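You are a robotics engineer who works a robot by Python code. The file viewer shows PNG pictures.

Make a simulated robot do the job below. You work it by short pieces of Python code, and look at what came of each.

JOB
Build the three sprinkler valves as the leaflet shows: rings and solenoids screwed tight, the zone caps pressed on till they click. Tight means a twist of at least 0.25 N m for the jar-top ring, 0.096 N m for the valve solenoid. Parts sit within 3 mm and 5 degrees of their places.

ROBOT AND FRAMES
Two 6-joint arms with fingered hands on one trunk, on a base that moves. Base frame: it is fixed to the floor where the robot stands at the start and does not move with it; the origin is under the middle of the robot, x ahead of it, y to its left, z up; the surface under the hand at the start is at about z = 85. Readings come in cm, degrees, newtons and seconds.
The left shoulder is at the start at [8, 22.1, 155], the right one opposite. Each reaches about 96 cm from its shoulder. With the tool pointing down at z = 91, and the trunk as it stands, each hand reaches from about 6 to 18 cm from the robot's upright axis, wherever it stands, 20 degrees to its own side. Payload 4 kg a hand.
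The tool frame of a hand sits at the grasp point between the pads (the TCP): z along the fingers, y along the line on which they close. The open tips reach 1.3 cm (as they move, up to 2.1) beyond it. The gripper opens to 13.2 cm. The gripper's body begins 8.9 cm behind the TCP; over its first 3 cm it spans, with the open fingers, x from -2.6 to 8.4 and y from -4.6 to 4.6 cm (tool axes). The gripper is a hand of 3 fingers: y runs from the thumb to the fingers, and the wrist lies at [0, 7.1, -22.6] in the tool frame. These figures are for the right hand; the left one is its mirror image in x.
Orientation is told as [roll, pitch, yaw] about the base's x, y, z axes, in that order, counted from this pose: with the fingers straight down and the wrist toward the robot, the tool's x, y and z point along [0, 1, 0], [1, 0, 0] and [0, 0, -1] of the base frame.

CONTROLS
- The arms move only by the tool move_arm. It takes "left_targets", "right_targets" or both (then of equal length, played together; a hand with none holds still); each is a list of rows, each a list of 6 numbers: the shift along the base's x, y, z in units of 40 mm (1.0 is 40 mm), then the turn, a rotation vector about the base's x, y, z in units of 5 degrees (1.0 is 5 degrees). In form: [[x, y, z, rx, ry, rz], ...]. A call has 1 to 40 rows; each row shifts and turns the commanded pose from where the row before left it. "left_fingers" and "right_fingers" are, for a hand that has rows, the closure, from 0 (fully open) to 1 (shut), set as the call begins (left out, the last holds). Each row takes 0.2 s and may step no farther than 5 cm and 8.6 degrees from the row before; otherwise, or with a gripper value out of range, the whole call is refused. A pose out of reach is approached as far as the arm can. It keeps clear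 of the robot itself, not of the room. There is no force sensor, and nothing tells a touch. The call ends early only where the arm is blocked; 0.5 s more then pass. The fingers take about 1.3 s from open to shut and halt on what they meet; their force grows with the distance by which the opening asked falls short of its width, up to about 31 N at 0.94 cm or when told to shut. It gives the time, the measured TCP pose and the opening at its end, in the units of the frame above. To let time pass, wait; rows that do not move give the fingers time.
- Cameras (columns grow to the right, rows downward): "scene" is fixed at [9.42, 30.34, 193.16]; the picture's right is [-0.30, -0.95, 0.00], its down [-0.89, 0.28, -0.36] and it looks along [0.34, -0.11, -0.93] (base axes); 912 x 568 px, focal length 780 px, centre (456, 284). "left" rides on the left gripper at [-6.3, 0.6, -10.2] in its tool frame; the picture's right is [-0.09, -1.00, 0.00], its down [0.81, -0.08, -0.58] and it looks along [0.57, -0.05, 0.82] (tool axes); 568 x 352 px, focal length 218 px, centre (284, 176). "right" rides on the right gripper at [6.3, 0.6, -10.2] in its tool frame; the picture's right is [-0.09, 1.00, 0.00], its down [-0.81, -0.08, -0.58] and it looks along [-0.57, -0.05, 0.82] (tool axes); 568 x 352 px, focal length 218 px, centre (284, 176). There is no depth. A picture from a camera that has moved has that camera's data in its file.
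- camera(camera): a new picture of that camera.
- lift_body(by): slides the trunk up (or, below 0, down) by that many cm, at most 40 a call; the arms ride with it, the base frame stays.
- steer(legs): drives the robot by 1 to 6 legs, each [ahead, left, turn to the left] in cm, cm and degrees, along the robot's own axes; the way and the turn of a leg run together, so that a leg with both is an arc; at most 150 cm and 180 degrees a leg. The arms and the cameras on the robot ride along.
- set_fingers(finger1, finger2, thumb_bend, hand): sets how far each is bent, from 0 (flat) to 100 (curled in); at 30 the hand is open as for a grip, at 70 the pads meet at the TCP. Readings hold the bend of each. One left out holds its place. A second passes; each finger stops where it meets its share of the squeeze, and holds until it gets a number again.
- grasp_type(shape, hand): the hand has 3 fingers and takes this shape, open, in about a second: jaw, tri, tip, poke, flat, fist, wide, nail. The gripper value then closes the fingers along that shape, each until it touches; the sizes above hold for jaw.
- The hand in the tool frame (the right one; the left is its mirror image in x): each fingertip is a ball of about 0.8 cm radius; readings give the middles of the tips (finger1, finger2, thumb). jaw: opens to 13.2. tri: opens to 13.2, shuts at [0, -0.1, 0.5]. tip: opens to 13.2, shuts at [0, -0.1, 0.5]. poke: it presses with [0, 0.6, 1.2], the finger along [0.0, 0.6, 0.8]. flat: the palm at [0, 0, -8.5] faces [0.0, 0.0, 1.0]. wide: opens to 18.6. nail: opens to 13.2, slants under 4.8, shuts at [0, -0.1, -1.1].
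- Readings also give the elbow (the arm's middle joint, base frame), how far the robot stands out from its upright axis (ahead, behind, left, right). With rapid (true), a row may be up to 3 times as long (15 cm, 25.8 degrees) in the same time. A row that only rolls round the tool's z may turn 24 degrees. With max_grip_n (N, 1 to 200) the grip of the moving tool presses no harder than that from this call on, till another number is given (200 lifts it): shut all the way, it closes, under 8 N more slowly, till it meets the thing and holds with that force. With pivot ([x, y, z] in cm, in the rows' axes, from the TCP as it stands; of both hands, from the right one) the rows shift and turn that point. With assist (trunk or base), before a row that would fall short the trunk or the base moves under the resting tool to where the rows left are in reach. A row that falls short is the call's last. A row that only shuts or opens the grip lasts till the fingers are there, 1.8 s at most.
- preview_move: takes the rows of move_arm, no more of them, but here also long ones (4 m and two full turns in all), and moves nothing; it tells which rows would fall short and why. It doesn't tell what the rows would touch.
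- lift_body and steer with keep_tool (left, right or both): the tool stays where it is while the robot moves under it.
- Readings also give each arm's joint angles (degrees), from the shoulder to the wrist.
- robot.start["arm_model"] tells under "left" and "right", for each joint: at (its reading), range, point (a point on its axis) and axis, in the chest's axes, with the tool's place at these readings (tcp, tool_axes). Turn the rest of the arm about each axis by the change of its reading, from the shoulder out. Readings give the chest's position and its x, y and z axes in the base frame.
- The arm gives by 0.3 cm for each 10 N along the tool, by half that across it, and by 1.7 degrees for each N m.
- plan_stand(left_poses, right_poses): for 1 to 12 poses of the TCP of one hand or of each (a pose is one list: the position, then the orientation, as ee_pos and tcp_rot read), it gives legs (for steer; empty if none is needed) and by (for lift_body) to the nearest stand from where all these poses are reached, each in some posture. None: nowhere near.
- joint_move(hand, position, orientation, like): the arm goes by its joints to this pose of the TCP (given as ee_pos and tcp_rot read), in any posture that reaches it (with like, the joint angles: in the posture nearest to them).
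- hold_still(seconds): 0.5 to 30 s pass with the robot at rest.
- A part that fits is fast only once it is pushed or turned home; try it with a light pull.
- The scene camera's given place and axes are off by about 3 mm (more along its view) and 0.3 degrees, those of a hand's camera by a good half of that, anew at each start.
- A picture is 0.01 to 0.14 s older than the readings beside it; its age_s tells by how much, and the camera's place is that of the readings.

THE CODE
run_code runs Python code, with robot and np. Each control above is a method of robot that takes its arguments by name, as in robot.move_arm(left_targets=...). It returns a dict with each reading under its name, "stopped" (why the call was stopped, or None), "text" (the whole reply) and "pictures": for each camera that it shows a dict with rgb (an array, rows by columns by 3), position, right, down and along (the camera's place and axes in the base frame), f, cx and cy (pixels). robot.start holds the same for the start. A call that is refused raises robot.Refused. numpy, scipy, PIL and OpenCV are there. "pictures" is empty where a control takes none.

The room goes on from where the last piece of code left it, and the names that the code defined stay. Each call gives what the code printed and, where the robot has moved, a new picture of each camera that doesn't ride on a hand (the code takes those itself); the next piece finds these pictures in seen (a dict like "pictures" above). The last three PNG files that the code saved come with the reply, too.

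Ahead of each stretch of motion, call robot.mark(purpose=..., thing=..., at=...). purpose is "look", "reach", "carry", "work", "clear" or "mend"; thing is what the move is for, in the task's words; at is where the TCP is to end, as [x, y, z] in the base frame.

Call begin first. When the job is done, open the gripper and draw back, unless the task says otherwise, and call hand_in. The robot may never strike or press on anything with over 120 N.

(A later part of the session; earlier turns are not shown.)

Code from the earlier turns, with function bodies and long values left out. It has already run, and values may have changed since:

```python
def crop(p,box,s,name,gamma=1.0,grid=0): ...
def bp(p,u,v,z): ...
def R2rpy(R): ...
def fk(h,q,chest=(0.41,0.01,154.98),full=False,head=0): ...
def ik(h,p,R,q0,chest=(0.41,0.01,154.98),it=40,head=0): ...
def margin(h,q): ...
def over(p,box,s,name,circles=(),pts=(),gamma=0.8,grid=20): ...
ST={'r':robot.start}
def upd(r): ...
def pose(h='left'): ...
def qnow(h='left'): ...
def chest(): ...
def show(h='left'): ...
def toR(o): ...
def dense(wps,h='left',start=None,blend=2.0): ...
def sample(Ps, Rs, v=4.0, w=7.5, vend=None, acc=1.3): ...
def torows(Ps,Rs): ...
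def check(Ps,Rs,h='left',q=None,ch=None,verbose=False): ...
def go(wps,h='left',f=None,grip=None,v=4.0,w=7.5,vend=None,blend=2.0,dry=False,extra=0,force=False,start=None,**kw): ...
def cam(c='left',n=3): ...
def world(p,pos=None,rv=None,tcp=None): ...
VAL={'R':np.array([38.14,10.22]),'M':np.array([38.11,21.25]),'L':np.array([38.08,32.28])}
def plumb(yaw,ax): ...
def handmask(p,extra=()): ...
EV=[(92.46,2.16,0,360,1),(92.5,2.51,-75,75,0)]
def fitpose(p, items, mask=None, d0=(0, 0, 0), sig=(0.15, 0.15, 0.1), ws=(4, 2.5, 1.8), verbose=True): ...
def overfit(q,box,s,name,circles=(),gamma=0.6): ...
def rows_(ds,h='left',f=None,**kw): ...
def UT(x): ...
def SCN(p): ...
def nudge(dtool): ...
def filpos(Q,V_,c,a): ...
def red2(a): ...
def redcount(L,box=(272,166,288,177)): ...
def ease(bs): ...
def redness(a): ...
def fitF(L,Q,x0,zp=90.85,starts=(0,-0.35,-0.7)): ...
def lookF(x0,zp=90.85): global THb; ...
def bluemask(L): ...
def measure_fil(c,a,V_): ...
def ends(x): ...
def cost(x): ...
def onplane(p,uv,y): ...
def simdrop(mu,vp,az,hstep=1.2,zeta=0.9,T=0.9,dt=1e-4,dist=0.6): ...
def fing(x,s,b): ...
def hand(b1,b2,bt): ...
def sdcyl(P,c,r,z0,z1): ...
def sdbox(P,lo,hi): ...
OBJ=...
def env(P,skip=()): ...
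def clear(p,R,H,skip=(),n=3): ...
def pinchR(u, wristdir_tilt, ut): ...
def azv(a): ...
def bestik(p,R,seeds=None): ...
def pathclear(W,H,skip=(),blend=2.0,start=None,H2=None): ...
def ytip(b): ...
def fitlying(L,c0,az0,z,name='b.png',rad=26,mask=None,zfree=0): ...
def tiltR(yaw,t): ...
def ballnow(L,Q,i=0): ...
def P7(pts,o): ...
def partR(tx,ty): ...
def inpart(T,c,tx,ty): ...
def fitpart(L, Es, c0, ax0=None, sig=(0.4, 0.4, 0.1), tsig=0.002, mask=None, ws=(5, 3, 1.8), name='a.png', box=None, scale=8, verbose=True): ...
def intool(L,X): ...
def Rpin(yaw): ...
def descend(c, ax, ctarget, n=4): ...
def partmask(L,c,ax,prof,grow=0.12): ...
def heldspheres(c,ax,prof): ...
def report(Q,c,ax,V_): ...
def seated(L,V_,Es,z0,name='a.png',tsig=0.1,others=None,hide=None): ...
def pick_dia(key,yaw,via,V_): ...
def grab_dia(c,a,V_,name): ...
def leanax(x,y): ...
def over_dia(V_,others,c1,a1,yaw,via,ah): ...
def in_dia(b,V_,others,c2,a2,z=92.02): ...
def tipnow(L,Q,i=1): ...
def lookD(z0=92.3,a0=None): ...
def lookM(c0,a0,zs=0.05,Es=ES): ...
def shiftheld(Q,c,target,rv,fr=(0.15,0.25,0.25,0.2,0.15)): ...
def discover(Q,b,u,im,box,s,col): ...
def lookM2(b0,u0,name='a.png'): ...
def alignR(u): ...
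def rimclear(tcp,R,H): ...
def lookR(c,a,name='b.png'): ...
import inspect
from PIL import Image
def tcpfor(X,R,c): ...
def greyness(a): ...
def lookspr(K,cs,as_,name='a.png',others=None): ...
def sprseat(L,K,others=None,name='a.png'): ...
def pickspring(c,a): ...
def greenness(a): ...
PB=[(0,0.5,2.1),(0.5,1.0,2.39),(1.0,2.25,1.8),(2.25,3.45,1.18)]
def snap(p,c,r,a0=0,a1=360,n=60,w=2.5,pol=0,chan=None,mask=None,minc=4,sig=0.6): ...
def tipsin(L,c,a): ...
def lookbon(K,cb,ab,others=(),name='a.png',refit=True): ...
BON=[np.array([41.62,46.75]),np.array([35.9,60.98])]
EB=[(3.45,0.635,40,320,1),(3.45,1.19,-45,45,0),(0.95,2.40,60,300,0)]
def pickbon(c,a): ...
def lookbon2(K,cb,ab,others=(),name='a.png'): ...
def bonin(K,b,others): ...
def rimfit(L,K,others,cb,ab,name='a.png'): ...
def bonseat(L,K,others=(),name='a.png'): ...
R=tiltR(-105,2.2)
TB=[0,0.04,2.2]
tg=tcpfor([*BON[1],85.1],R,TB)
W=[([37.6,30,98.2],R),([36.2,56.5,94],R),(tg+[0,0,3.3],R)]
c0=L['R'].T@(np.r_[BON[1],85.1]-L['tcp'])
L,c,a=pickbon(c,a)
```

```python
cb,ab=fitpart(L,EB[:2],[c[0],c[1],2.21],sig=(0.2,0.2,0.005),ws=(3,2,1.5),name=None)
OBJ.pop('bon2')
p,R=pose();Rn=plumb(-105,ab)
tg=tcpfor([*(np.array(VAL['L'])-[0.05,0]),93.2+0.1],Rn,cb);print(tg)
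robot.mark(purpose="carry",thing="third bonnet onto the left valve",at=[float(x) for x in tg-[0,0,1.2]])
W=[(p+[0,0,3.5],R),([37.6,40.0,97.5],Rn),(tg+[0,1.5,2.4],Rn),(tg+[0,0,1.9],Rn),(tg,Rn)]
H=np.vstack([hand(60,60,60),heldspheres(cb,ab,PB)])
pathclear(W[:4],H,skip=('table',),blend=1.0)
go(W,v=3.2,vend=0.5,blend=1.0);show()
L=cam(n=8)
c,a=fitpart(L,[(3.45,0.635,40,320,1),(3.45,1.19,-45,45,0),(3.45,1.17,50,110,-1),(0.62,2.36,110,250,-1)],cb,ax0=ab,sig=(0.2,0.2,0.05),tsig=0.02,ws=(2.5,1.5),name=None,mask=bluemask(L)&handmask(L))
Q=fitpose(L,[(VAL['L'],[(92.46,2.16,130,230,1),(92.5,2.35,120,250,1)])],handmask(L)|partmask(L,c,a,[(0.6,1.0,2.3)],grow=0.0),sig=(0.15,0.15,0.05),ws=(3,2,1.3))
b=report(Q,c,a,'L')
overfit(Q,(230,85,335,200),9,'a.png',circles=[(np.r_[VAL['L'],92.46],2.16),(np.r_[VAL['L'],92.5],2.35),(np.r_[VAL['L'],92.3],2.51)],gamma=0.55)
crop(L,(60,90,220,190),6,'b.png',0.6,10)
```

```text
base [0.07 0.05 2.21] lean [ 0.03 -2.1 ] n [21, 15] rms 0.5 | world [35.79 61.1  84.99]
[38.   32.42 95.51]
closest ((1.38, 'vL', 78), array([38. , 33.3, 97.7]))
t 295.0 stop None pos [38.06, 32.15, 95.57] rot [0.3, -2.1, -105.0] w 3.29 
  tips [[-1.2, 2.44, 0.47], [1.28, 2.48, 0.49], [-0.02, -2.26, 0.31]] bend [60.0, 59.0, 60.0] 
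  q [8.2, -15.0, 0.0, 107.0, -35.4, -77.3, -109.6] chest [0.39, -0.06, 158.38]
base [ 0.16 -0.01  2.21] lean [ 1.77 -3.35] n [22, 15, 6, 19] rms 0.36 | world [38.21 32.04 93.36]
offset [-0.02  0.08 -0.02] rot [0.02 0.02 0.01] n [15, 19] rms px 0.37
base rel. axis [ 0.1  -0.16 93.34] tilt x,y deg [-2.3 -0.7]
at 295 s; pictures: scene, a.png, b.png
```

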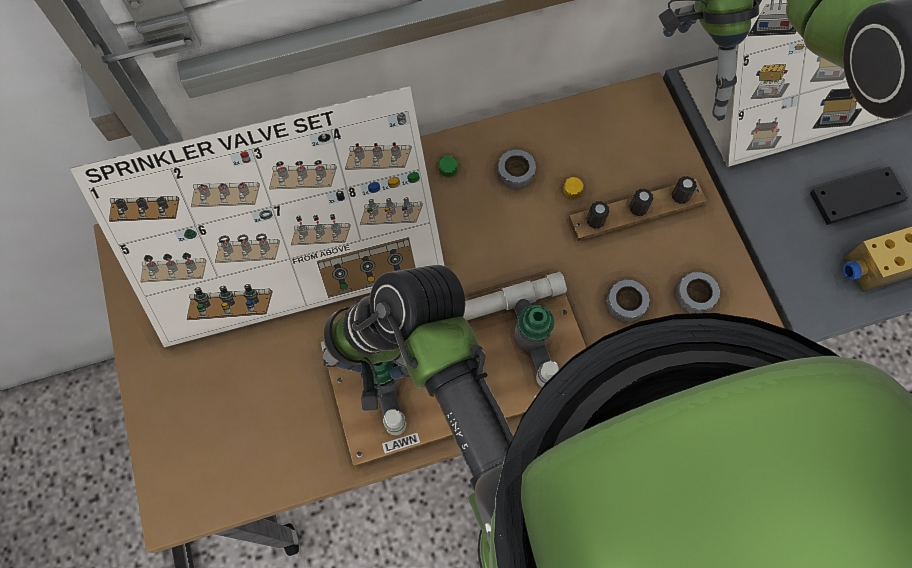

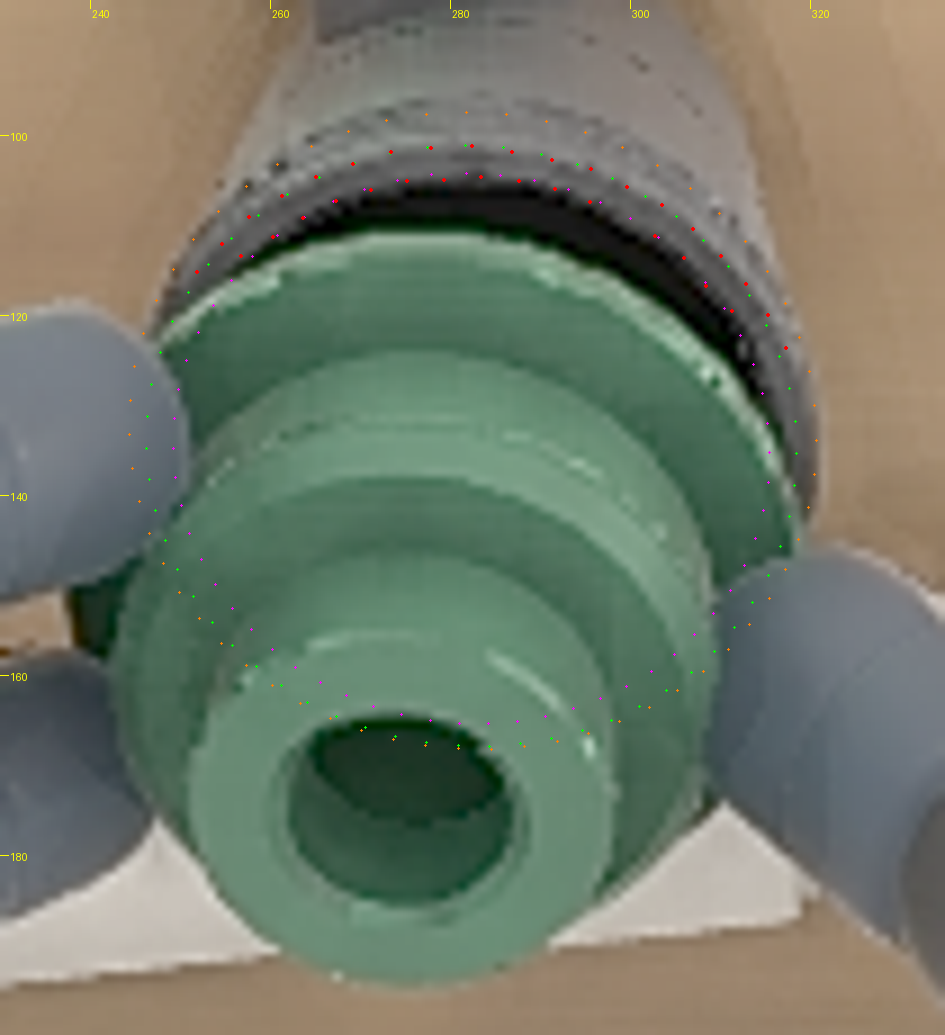

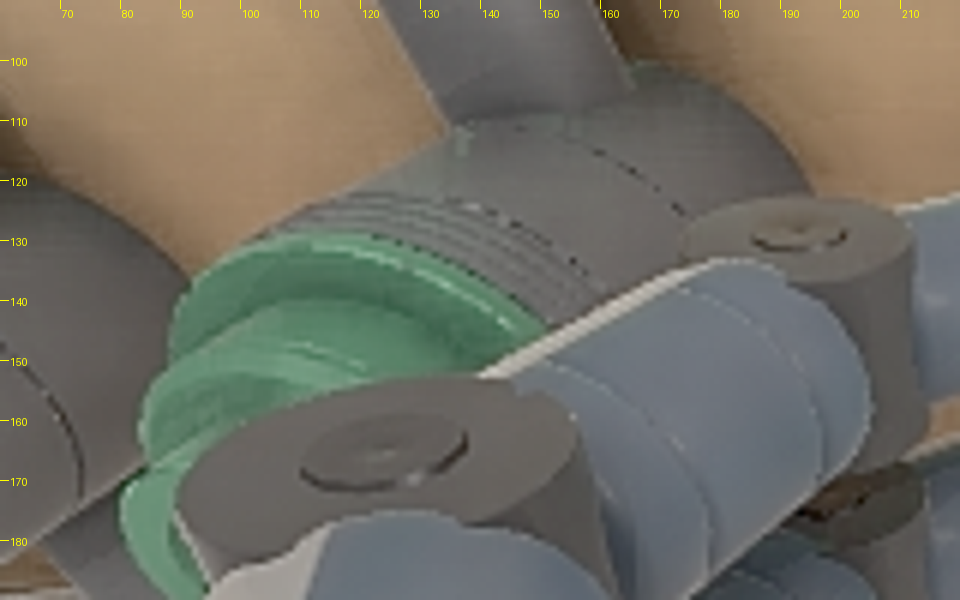

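```python
cb=np.array([0.12,0.02,2.27]);ab=np.array([0.005,-0.043,1]);ab/=np.linalg.norm(ab)
b=report(Q,cb,ab,'L')
d=np.array([0,0,92.72])-b
rows_([d*[0.6,0.6,0.35],d*[0.4,0.4,0.4],d*[0,0,0.25]]);show()
L=cam(n=8);Q,b=rimfit(L,'L',[],cb,ab,'b.png')
if np.hypot(b[0],b[1])<0.085 and len(Q['O'][0][3])>10:
    d=np.array([0,0,92.12])-b
    rows_([d*[0.6,0.6,0.2],d*[0,0,0.3],d*[0,0,0.3],d*[0,0,0.2]]);show()
    L=cam(n=8);crop(L,(230,85,335,200),9,'a.png',0.55,10)
    c,a=fitpart(L,EB[:2],cb,ax0=ab,sig=(0.2,0.2,0.02),tsig=0.002,ws=(3,2,1.5),name=None)
```

```text
base rel. axis [ 0.05 -0.18 93.28] tilt x,y deg [-0.6 -0.2]
t 296.0 stop None pos [37.95, 32.44, 95.01] rot [0.5, -2.0, -105.0] w 3.29 
  tips [[-1.2, 2.44, 0.47], [1.28, 2.48, 0.49], [-0.02, -2.26, 0.31]] bend [60.0, 59.0, 60.0] 
  q [8.8, -14.9, 0.0, 106.1, -35.3, -76.2, -109.5] chest [0.38, -0.05, 158.38]
offset [ 0.09  0.05 -0.01] rot [ 0.01 -0.02  0.01] n [18] rms px 0.33
base rel. axis [ 0.08  0.08 92.74] tilt x,y deg [-0.9 -0.3]
at 296 s; pictures: scene, b.png
```

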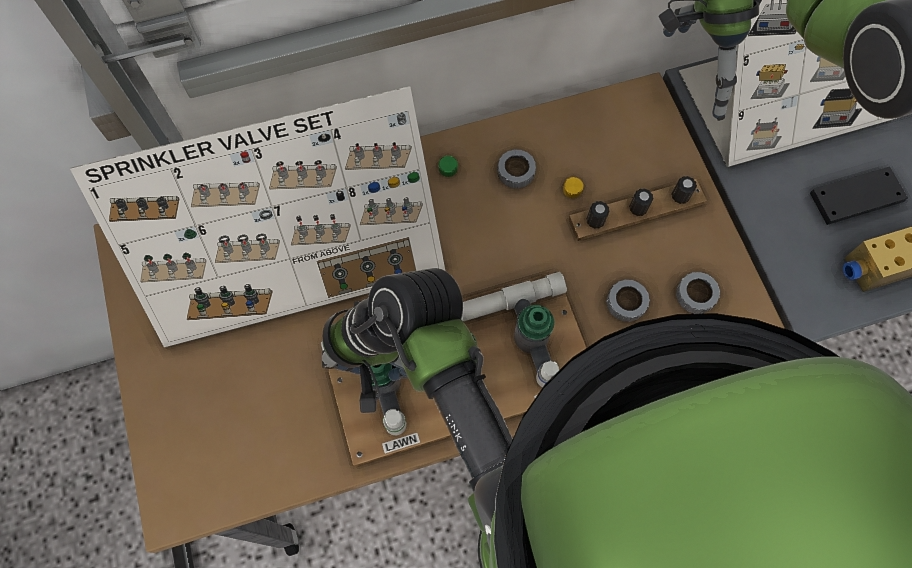

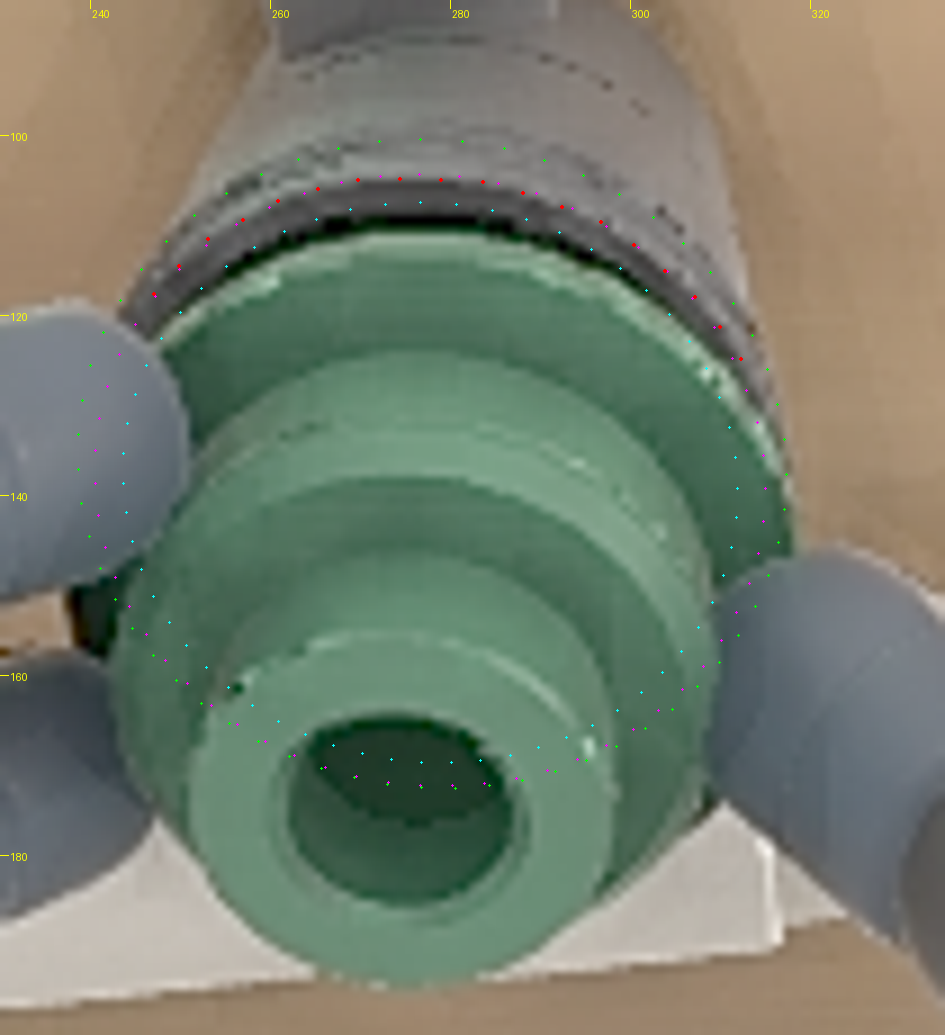

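```python
rows_([(-0.06,-0.06,-0.03),(-0.01,-0.01,-0.1),(0,0,-0.18),(0,0,-0.18),(0,0,-0.13)]);show()
L=cam(n=8);crop(L,(230,85,335,200),9,'a.png',0.55,10)
c,a=fitpart(L,EB[:2],cb,ax0=ab,sig=(0.2,0.2,0.02),tsig=0.002,ws=(3,2,1.5),name=None)
```

```text
t 297.4 stop None pos [37.92, 32.41, 94.57] rot [0.5, -2.0, -105.0] w 3.29 
  tips [[-1.2, 2.44, 0.47], [1.28, 2.48, 0.49], [-0.02, -2.26, 0.31]] bend [60.0, 59.0, 60.0] 
  q [8.6, -14.9, 0.0, 105.1, -35.5, -75.5, -108.8] chest [0.39, -0.05, 158.38]
base [0.12 0.04 2.26] lean [ 0.32 -2.46] n [22, 15] rms 0.47 | world [38.03 32.26 92.31]
at 297 s; pictures: scene, a.png
```

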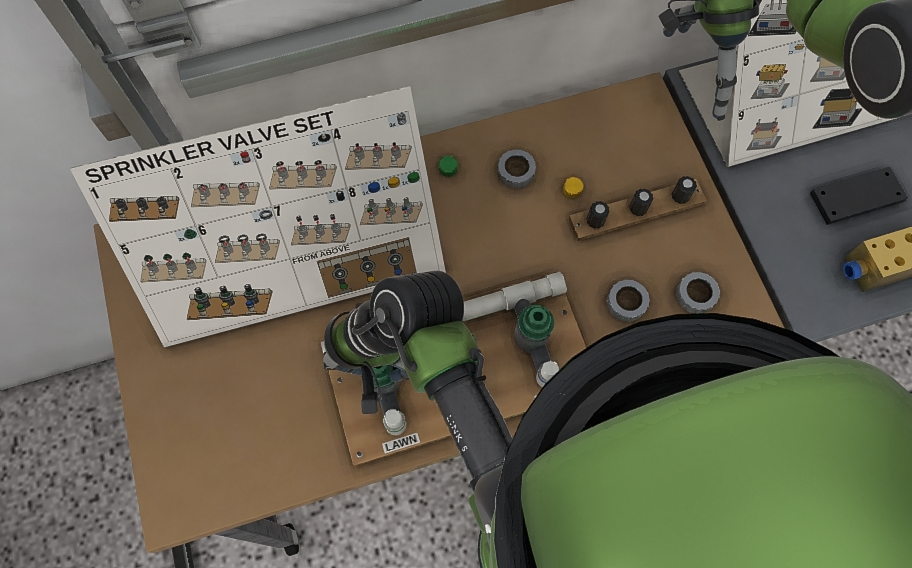

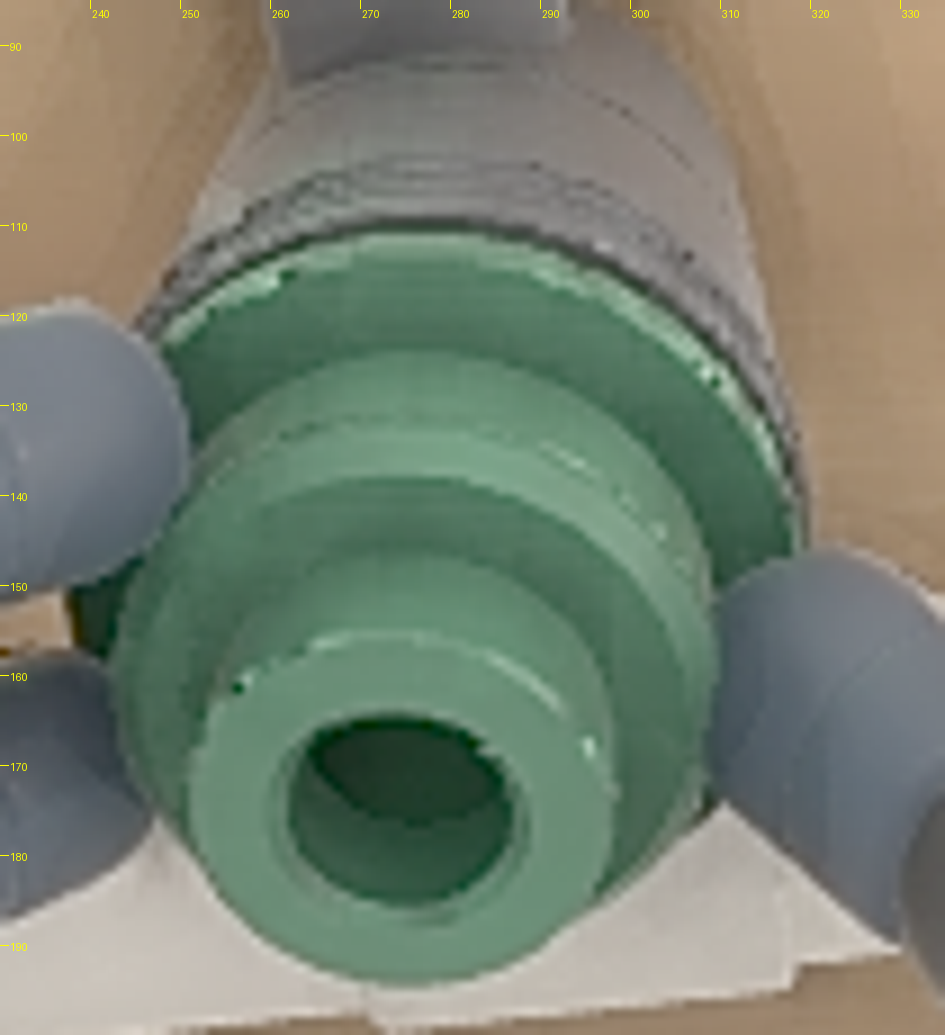

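```python
rows_([(0,0,-0.1),(0,0,-0.07)]);show()
robot.mark(purpose="clear",thing="third bonnet",at=[38.0,32.4,98.2])
rows_([(0,0,0),(0,0,0),(0,0,0),(0,0,0.3),(0,0,1.0),(0,0,1.2),(0,0,0.9),(0,0,0.5)],f=0.635);show()
L=cam(n=8)
Q=bonseat(L,'L')
OBJ['vL']=(OBJ['vL'][0],[(2.6,93.0),(1.8,94.3),(1.2,95.5)])
Image.fromarray(np.clip(L['rgb'],0,255).astype(np.uint8)).resize((1136,704)).save('b.png')
S=cam('scene',8)
crop(S,(340,270,600,450),4,'c.png',0.7,20)
```

```text
t 297.9 stop None pos [37.86, 32.22, 94.34] rot [0.5, -2.0, -105.1] w 3.29 
  tips [[-1.2, 2.44, 0.47], [1.28, 2.48, 0.49], [-0.02, -2.26, 0.31]] bend [60.0, 59.0, 60.0] 
  q [8.7, -14.9, 0.0, 104.8, -35.5, -75.3, -108.7] chest [0.38, -0.06, 158.38]
t 300.6 stop None pos [37.86, 32.44, 98.06] rot [0.5, -2.0, -105.1] w 4.89 
  tips [[-1.16, 3.16, 0.49], [1.2, 3.13, 0.51], [0.03, -3.29, 0.44]] bend [56.0, 55.0, 55.0] 
  q [8.7, -15.3, 0.0, 111.5, -34.7, -80.3, -112.4] chest [0.38, -0.06, 158.38]
base [ 0.29 -0.07  6.04] lean [ 2.31 -1.55] n [21, 13, 33] rms 0.52 | world [38.16 32.21 92.02]
base rel. axis [ 0.08 -0.07 92.02] tilt x,y deg [-2.6  1.2]
at 301 s; pictures: scene, a.png, b.png, c.png
```

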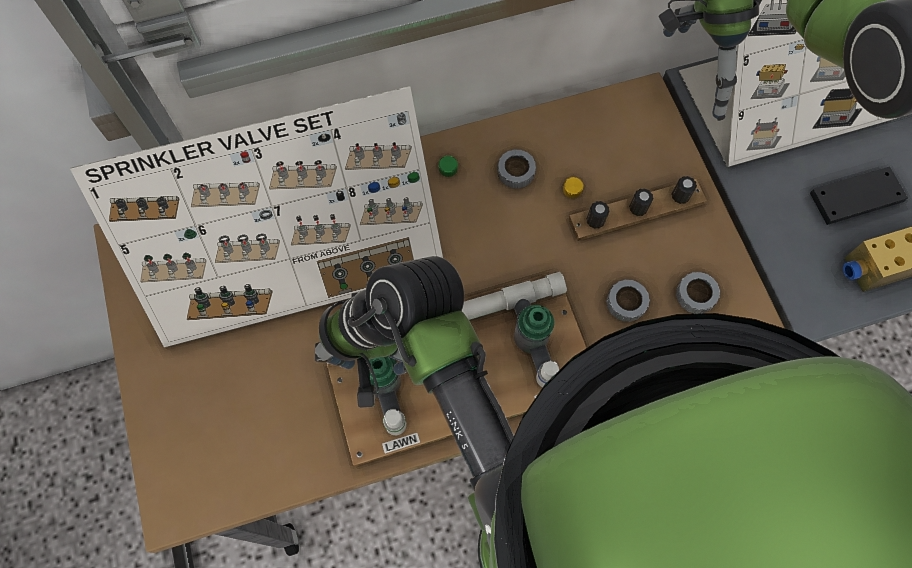

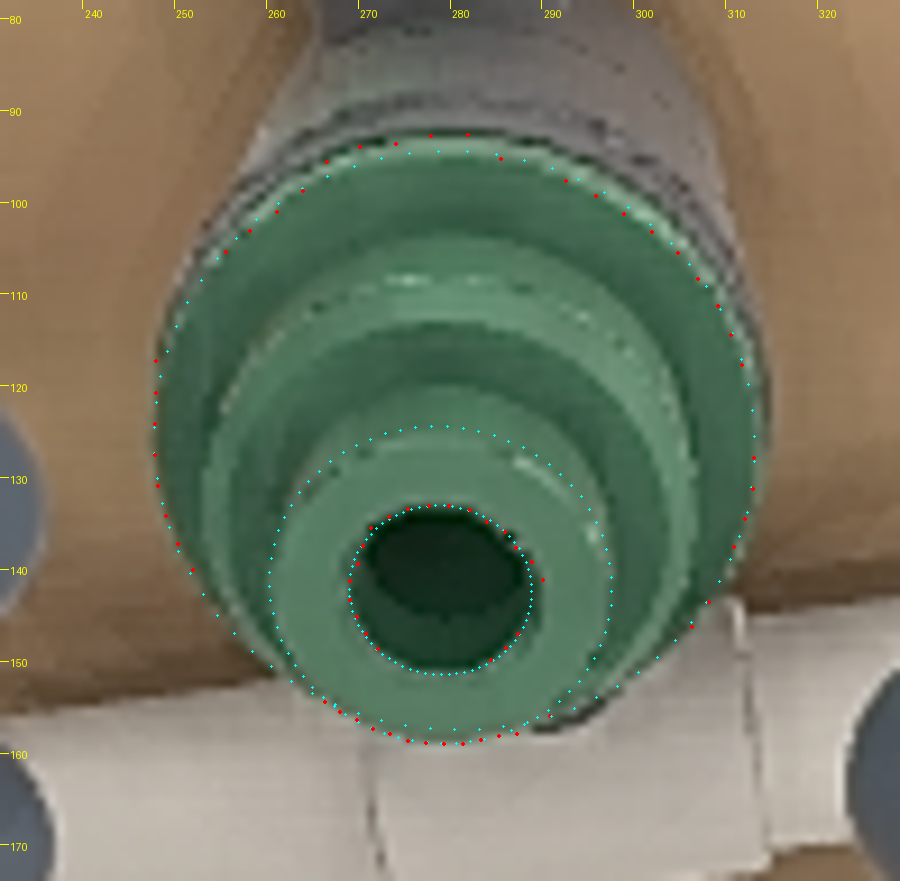

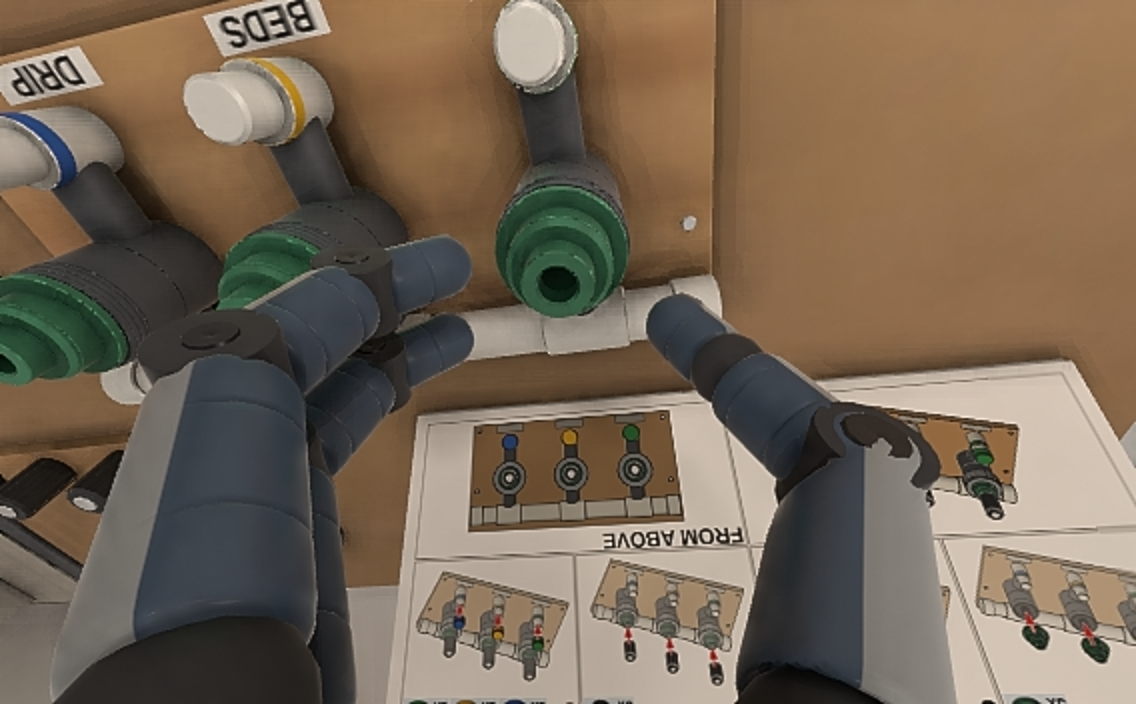

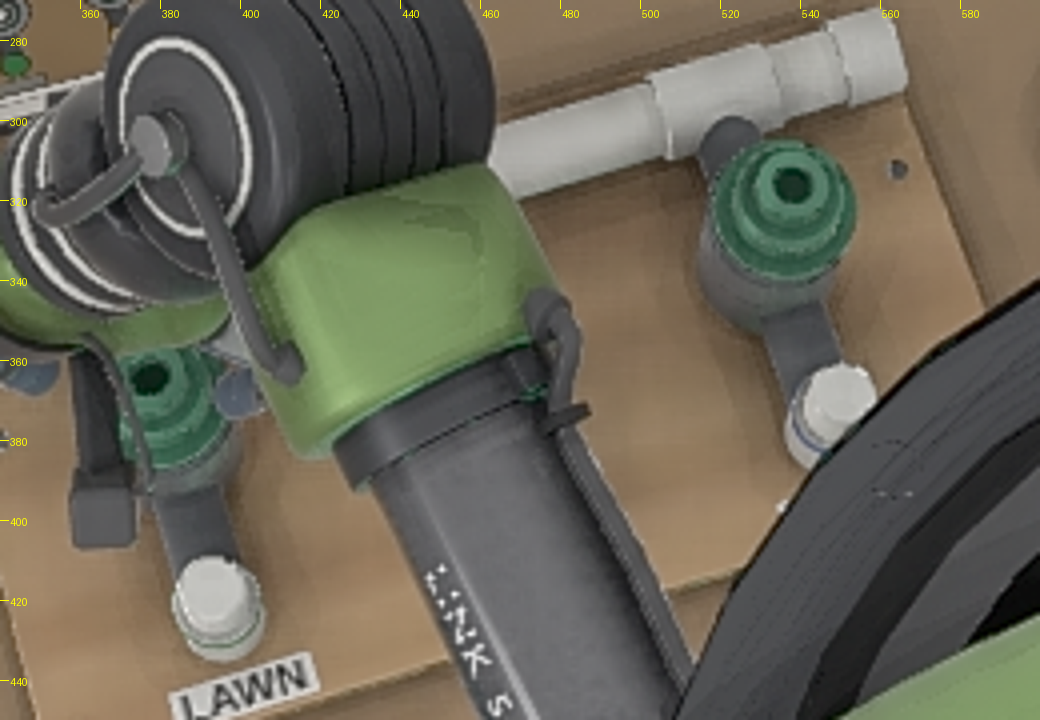

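```python
Lbon=L
show('right')
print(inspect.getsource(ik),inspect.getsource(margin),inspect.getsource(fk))
print([ (j['range']) for j in robot.start['arm_model']['left']['joints']] if 'joints' in robot.start['arm_model']['left'] else robot.start['arm_model']['left'])
def yawrange(h,P,y0,ch=None,mm=4,t=0):
    ch=chest() if ch is None else ch
    q0=qnow(h)
    p,R=pose(h);Ps,Rs=dense([(P,tiltR(y0,t))],h)
    for p_,R_ in list(zip(Ps,Rs))[::20]+[(Ps[-1],Rs[-1])]:q0,e=ik(h,p_,R_,q0,ch)
    if e>0.05:return ('unreach',round(e,1))
    out=[]
    for s in(-1,1):
        q=q0.copy();y=y0
        while abs(y-y0)<300:
            q2,e=ik(h,np.array(P,float),tiltR(y+s*4,t),q,ch)
            if e>0.05 or margin(h,q2)<mm or np.abs(q2-q).max()>25:break
            q=q2;y+=s*4
        out.append((y,q.round().tolist()))
    return out
for z in (93.6,98.5):
  for k in 'RML':
    print('left',k,z,yawrange('left',[*VAL[k],z],-120))
for z in (93.6,98.5):
  for k in 'RML':
    print('right',k,z,yawrange('right',[*VAL[k],z],60))
```

```text
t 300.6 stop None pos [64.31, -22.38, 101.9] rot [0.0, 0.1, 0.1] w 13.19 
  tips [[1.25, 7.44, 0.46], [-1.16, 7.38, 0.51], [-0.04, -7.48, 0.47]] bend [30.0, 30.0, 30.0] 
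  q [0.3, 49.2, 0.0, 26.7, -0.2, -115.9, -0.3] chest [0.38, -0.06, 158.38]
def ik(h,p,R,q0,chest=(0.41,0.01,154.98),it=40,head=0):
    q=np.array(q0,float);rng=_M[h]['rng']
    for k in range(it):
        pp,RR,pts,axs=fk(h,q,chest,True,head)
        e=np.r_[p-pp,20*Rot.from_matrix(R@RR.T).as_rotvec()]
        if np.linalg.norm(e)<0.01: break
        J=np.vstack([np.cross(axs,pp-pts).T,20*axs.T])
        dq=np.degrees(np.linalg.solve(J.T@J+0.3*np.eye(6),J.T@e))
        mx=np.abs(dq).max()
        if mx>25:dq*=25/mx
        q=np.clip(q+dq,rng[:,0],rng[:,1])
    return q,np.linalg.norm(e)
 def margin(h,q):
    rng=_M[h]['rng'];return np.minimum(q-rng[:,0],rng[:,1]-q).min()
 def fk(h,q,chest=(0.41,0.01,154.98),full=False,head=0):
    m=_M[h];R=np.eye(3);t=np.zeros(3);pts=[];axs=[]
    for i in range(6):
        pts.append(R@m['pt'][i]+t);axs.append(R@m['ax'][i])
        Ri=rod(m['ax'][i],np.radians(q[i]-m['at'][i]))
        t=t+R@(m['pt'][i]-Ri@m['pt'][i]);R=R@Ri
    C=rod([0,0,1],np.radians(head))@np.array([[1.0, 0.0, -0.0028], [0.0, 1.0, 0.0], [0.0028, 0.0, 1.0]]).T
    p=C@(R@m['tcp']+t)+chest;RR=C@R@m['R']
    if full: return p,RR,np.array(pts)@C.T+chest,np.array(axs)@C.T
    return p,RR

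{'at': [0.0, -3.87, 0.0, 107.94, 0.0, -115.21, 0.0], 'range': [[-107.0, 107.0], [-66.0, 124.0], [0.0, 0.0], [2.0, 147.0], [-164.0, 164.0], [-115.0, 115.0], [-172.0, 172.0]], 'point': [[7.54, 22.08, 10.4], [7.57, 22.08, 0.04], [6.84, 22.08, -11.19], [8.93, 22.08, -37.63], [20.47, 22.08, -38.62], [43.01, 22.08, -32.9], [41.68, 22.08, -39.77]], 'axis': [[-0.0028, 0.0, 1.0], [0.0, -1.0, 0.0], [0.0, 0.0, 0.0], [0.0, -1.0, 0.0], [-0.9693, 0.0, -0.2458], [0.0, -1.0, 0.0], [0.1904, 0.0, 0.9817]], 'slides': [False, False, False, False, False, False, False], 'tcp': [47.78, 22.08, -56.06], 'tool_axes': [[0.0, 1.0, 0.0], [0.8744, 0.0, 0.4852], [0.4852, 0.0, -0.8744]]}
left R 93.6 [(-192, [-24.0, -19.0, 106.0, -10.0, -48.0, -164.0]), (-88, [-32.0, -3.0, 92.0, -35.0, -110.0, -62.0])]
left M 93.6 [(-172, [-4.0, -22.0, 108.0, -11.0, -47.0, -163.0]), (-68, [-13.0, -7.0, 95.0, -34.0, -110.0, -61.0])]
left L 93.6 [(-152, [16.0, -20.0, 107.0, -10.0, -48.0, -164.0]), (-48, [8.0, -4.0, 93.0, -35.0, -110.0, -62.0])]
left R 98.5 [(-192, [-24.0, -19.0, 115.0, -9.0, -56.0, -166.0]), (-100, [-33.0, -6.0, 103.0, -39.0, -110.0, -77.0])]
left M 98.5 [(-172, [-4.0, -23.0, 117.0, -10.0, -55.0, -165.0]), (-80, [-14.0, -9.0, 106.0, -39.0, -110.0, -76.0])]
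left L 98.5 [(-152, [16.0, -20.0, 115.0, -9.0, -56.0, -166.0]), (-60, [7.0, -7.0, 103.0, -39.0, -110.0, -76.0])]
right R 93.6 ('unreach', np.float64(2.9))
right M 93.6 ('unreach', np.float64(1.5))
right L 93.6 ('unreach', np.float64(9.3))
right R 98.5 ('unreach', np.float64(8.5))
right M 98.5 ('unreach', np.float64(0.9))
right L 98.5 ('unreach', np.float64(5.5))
at 301 s; pictures: none, as the robot has not moved
```

```python
def sweep(h,P,ch=None,t=0,step=10):
    ch=chest() if ch is None else np.array(ch);s=1 if h=='left' else -1
    sh=np.array([ch[0]+7.5,ch[1]+22.08*s]);az=np.degrees(np.arctan2(P[1]-sh[1],P[0]-sh[0]))
    out=[];q=np.array([az*s if h=='left' else az,10,70,0,-50,0.])
    best=None
    for q0 in ([az,10,70,-30,-60,-110],[-az,10,70,-30,-60,-110],[az,10,70,30,-60,110],[-az,10,70,30,-60,110],[az,10,70,30,-60,-110],[-az,10,70,-30,-60,110]):
        q,e=ik(h,np.array(P,float),tiltR(az-120,t),np.array(q0,float),ch,it=80)
        if e<0.05 and q[4]<0 and abs(q[3])<90:best=q;break
    if best is None:return None
    res={}
    for sg in(-1,1):
        q=best.copy();y=-120
        while -200<y<200:
            q2,e=ik(h,np.array(P,float),tiltR(az+y,t),q,ch,it=60)
            if e>0.05 or margin(h,q2)<2.5:break
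            q=q2;res[y]=q;y+=sg*step
    ys=sorted(res);return az,ys,res
for z in (93.6,98.5):
    for D in (30,36,40,44,48,52,56,60,64):
        r=sweep('left',[7.9+D,22.02,z])
        if r is None or not r[1]:print(z,D,'none');continue
        az,ys,res=r;print(z,D,ys[0],ys[-1],'min elbow',min(res[y][2] for y in ys).round(),'min j6',min(res[y][4] for y in ys).round())
for z in (93.6,98.5):
  for k in 'RML':
    r=sweep('right',[*VAL[k],z])
    if r is None or not r[1]:print(z,k,'none');continue
    az,ys,res=r;print('right',z,k,round(az),ys[0],ys[-1],'min elbow',min(res[y][2] for y in ys).round(),'min j6',min(res[y][4] for y in ys).round(),res[ys[0]].round(),res[ys[-1]].round())
```

```text
93.6 30 -170 -70 min elbow 96.0 min j6 -109.0
93.6 36 -170 -60 min elbow 85.0 min j6 -112.0
93.6 40 -170 -60 min elbow 77.0 min j6 -110.0
93.6 44 -170 -50 min elbow 65.0 min j6 -112.0
93.6 48 -170 -40 min elbow 50.0 min j6 -111.0
93.6 52 -170 -30 min elbow 21.0 min j6 -102.0
93.6 56 -170 -80 min elbow 28.0 min j6 -84.0
93.6 60 -170 -110 min elbow 25.0 min j6 -64.0
93.6 64 none
98.5 30 -170 -80 min elbow 106.0 min j6 -110.0
98.5 36 -170 -80 min elbow 97.0 min j6 -108.0
98.5 40 -170 -70 min elbow 88.0 min j6 -112.0
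98.5 44 -170 -70 min elbow 80.0 min j6 -110.0
98.5 48 -170 -60 min elbow 67.0 min j6 -112.0
98.5 52 -170 -50 min elbow 51.0 min j6 -112.0
98.5 56 -170 -40 min elbow 19.0 min j6 -103.0
98.5 60 -170 -80 min elbow 18.0 min j6 -84.0
98.5 64 -170 -120 min elbow 29.0 min j6 -62.0
right 93.6 R 47 -170 -50 min elbow 64.0 min j6 -112.0 [-45.  -1.  89.  10. -50. 164.] [ -41.   19.   64.   29. -112.   48.]
right 93.6 M 55 -170 -40 min elbow 15.0 min j6 -98.0 [-54.  13.  72.  10. -46. 164.] [-51.  47.  15.  22. -96.  31.]
93.6 L none
right 98.5 R 47 -170 -70 min elbow 79.0 min j6 -110.0 [-45.  -1.  98.   9. -58. 166.] [ -39.   14.   79.   37. -110.   70.]
right 98.5 M 55 -170 -50 min elbow 48.0 min j6 -110.0 [-54.  12.  82.   9. -55. 166.] [ -50.   34.   48.   29. -110.   48.]
right 98.5 L 61 -170 -100 min elbow 22.0 min j6 -73.0 [-60.  29.  57.  10. -47. 165.] [-55.  48.  22.  42. -73.  80.]
at 301 s; pictures: none, as the robot has not moved
```

```python
Sq=SCN(S)
print('nb leaflet corner',bp(Sq,729,165,85.3),bp(Sq,912,122,85.3),'plate',bp(Sq,812,195,86),bp(Sq,905,200,86),'block',bp(Sq,865,235,90),bp(Sq,850,270,88))
print(ST['r']['right_elbow'] if 'right_elbow' in ST['r'] else ST['r'].keys())
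q0=qnow('right');print(q0)
for q1 in ([40,0,120,0,-105,0],[45,-5,125,0,-108,0]):
    p,R=fk('right',np.array(q1,float),chest());print(q1,p,R2rpy(R))
q1=np.array([42,-3,122,0,-108,0.])
def rpath(n):
    Ps=[];Rs=[]
    for t in np.linspace(0,1,n+1):
        s=t*t*(3-2*t);u=np.clip((t-0.3)/0.7,0,1);u=u*u*(3-2*u)
        q=q0+(q1-q0)*s;q[0]=q0[0]+(q1[0]-q0[0])*u
        p,R=fk('right',q,chest());Ps.append(p);Rs.append(R)
    return np.array(Ps),Rs
Pr,Rr=rpath(16)
for p,R in zip(Pr,Rr):print(p,R2rpy(R))
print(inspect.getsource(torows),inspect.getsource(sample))
crop(S,(620,0,912,340),3,'a.png',0.8,20)
```

```text
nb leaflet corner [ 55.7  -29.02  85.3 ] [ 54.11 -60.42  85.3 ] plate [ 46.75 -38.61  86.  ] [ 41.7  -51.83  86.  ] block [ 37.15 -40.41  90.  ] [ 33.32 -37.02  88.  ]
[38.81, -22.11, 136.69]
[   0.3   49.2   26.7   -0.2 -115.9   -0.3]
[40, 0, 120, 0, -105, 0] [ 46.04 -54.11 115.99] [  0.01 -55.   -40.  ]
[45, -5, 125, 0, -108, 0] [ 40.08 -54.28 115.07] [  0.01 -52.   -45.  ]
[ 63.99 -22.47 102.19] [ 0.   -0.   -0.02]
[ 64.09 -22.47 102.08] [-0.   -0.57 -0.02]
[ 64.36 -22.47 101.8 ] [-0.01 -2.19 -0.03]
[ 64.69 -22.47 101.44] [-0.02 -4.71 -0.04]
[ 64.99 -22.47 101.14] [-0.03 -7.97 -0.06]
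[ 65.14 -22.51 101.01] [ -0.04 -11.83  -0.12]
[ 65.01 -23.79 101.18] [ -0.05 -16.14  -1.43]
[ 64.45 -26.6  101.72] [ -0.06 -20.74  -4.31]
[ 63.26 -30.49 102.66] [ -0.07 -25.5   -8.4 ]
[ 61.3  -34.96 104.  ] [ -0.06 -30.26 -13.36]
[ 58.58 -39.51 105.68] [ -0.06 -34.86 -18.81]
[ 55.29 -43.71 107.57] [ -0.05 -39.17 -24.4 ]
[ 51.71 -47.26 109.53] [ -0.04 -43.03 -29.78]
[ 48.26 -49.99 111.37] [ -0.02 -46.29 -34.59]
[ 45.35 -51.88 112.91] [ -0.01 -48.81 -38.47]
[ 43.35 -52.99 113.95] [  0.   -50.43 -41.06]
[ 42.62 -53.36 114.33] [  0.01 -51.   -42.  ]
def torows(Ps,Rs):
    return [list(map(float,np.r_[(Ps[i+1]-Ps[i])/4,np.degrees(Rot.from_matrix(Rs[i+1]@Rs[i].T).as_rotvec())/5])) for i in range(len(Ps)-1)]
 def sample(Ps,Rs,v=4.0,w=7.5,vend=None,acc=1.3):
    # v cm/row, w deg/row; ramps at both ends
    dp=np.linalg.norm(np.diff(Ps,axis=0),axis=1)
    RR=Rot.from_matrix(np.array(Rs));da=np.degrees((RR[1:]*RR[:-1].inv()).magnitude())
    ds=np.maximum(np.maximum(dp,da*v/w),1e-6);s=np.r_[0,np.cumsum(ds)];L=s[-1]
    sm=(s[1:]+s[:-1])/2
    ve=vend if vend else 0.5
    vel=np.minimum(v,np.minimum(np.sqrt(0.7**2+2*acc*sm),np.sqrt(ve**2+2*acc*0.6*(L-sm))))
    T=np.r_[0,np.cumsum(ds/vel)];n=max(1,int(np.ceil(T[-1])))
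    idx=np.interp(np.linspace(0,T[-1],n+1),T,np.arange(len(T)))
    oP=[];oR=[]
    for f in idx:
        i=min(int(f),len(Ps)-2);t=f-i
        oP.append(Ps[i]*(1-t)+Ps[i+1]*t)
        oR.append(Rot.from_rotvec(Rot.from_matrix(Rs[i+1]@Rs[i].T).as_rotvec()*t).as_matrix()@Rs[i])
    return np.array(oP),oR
at 301 s; pictures: a.png
```

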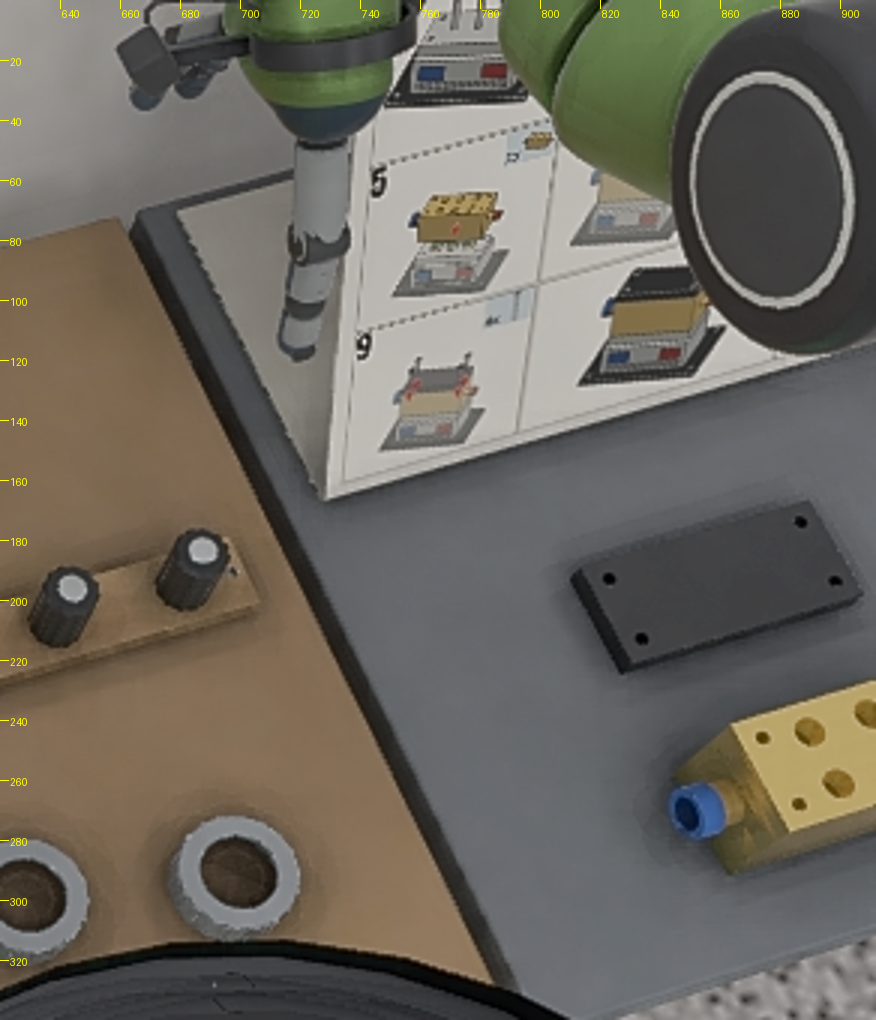

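```python
Rc=cam('right',4)
Image.fromarray(np.clip(Rc['rgb'],0,255).astype(np.uint8)).resize((1136,704)).save('a.png')
q1=np.array([35,-10,124,0,-110,0.])
def rpath(n):
    Ps=[];Rs=[]
    for t in np.linspace(0,1,n+1):
        a_=np.clip(t/0.8,0,1);s=a_*a_*(3-2*a_);u=np.clip((t-0.45)/0.55,0,1);u=u*u*(3-2*u)
        q=q0+(q1-q0)*s;q[0]=q0[0]+(q1[0]-q0[0])*u
        p,R=fk('right',q,chest());Ps.append(p);Rs.append(R)
    return np.array(Ps),Rs
Pr,Rr=rpath(16)
for p,R in zip(Pr,Rr):
    T=np.array([[1.2,7.4,0.5],[-1.2,7.4,0.5],[0,-7.5,0.4],[-2.8,8,-5],[-2.8,-8,-5]])@R.T+p
    dl=[max((55+ (z-85.3)*0.577-x)*0.866, y+29) for x,y,z in T]
    print(p,R2rpy(R),np.round(min(dl),1),T[:,2].min().round(1))
```

```text
[ 63.99 -22.47 102.19] [ 0.   -0.   -0.02] 3.7 101.7
[ 64.04 -22.47 101.92] [-0.   -0.76 -0.03] 3.7 101.4
[ 64.09 -22.47 101.24] [-0.01 -2.89 -0.04] 3.7 100.5
[ 63.99 -22.46 100.4 ] [-0.02 -6.12 -0.06] 3.7 99.2
[ 63.54 -22.46  99.69] [ -0.04 -10.21  -0.08] 3.7 98.0
[ 62.61 -22.45  99.37] [ -0.05 -14.9   -0.1 ] 3.7 97.1
[ 61.13 -22.44  99.65] [ -0.05 -19.94  -0.13] 3.8 96.7
[ 59.16 -22.42 100.61] [ -0.05 -25.09  -0.16] 3.8 97.1
[ 56.81 -23.1  102.21] [ -0.05 -30.08  -1.  ] 4.6 98.1
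[ 54.24 -25.44 104.27] [ -0.04 -34.67  -3.99] 6.5 99.7
[ 51.53 -28.74 106.46] [ -0.02 -38.61  -8.56] 10.3 101.5
[ 48.83 -32.43 108.43] [ -0.01 -41.64 -14.1 ] 14.0 103.1
[ 46.4  -36.15 109.76] [  0.   -43.51 -20.01] 17.0 104.3
[ 44.54 -39.72 110.12] [  0.01 -44.   -25.65] 19.0 104.6
[ 42.95 -42.71 110.12] [  0.01 -44.   -30.44] 20.5 104.6
[ 41.7  -44.7  110.12] [  0.01 -44.   -33.76] 21.7 104.6
[ 41.2  -45.43 110.12] [  0.01 -44.   -35.  ] 22.1 104.6
at 301 s; pictures: a.png
```

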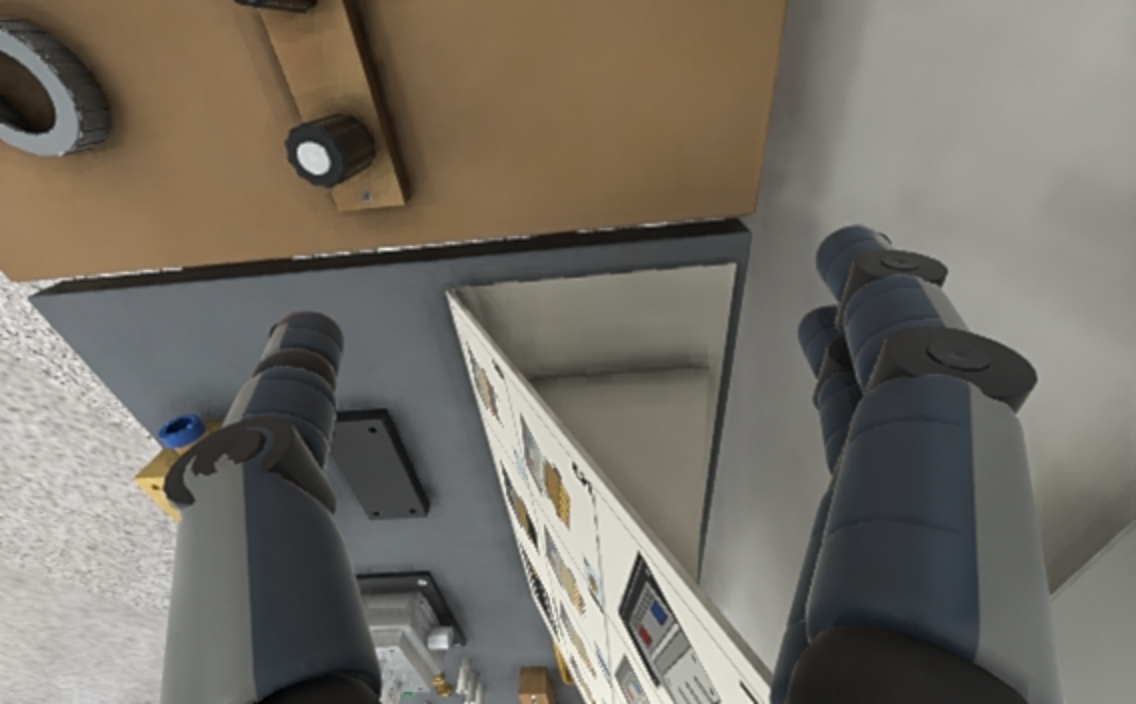

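```python
q1=np.array([41,-10,125,0,-110,0.])
RING=[np.array([38.95,-5.2]),np.array([36.95,-15.4]),np.array([64.5,3.3])]
R=toR(-112);tg=np.r_[RING[0],85.15+1.35+0.47]
print(clear(tg,R,hand(47,47,47),n=5))
W=[([38.2,22,98.6],toR(-110)),([38.6,3,98.2],R),(tg+[0,0,5.2],R),(tg+[0,0,3.3],R)]
pathclear(W,hand(47,47,47),blend=2.5,H2=hand(55,55,55))
Ps,Rs=sample(*dense(W,'left',None,2.5),v=3.2,vend=0.8);n=len(Ps)-1;print(n,check(Ps,Rs))
Pr,Rr=rpath(n);pr,Rr0=pose('right')
rr=torows(Pr,Rr);print(np.abs(np.array(rr)).max(0),max(np.linalg.norm(r[3:])*5 for r in rr),max(np.linalg.norm(r[:3])*4 for r in rr))
print(robot.preview_move(left_targets=torows(Ps,Rs),right_targets=rr)['text'])
```

```text
[(0.18, 'table', 13), (0.71, 'ring2', 30), (1.28, 'ring3', 18), (3.01, 'pipe', 34), (3.16, 'board', 33)]
closest ((0.96, 'vL', 43), array([37.9, 30.1, 98.2]))
15 (np.float64(7.8), np.float64(0.0), array([ -50.,   11.,   69.,  -35., -100.,  -62.]))
[0.79 1.16 0.6  0.15 1.11 1.46] 7.712797918675878 5.972342308672149
every row is in reach
left fingertips at the last pose, as now bent (base frame): [[36.7, -7.7, 89.8], [39.0, -8.6, 89.8], [40.3, -2.2, 89.9]]
right fingertips at the last pose, as now bent (base frame): [[43.8, -51.6, 115.6], [42.3, -53.4, 115.6], [35.0, -45.5, 105.1]]
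at 301 s; pictures: scene
```

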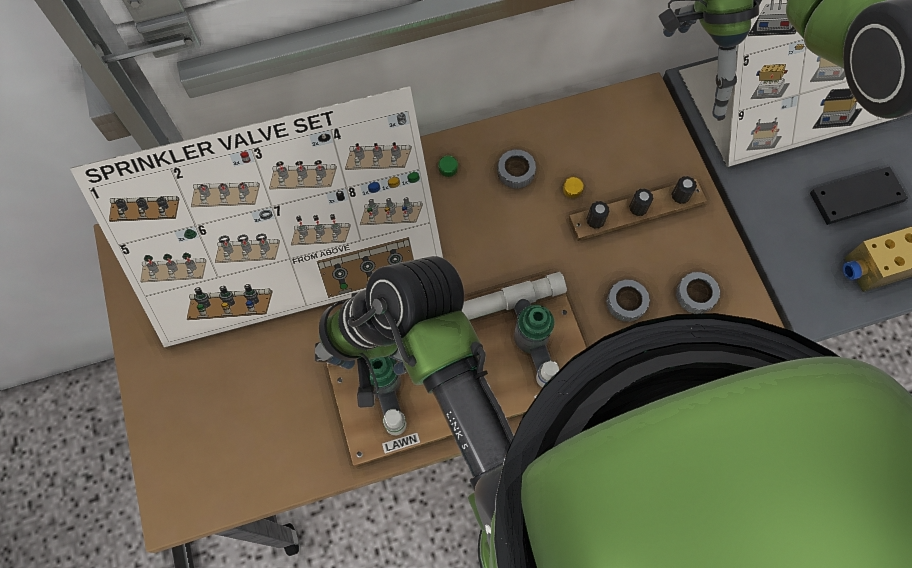

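```python
R=toR(-116)
W=[([38.2,22,98.8],toR(-110)),([38.6,3,98.4],R),(tg+[0,0,5.2],R),(tg+[0,0,3.3],R)]
Ps,Rs=sample(*dense(W,'left',None,2.5),v=2.4,vend=0.8);n=len(Ps)-1;print(n,check(Ps,Rs))
Pr,Rr=rpath(n);rr=torows(Pr,Rr);print(max(np.linalg.norm(r[3:])*5 for r in rr),max(np.linalg.norm(r[:3])*4 for r in rr))
robot.mark(purpose="reach",thing="first jar-top ring (right arm drawn back out of the way)",at=[float(x) for x in tg])
r=upd(robot.move_arm(left_targets=torows(Ps,Rs),right_targets=rr,left_fingers=0.42));show();show('right')
L=cam(n=8)
Image.fromarray(np.clip(L['rgb'],0,255).astype(np.uint8)).resize((1136,704)).save('b.png')
Wd=world(L)
prof=[(85.1,3.0),(87.1,3.0),(87.1,1.95)]
over(Wd,(215,70,345,200),8,'a.png',circles=[(np.r_[RING[0],z],r) for z,r in prof],grid=10,gamma=0.7)
```

```text
19 (np.float64(9.9), np.float64(0.0), array([-50.,  10.,  70., -36., -98., -65.]))
6.076308790140127 4.750626079488522
t 305.8 stop None pos [39.18, -5.21, 90.29] rot [-0.3, 0.2, -115.8] w 7.56 
  tips [[-1.24, 4.54, 0.49], [1.24, 4.61, 0.47], [0.1, -4.7, 0.39]] bend [47.0, 47.0, 47.0] 
  q [-50.4, 10.7, 0.0, 70.1, -36.2, -98.4, -65.1] chest [0.16, -0.26, 158.3]
t 305.8 stop None pos [38.93, -48.66, 110.77] rot [0.3, -44.8, -41.1] w 13.19 
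  tips [[1.25, 7.44, 0.46], [-1.16, 7.38, 0.51], [-0.04, -7.48, 0.47]] bend [30.0, 30.0, 30.0] 
  q [40.8, -10.1, 0.0, 125.3, 0.2, -110.2, 0.3] chest [0.16, -0.26, 158.3]
at 306 s; pictures: scene, b.png, a.png
```

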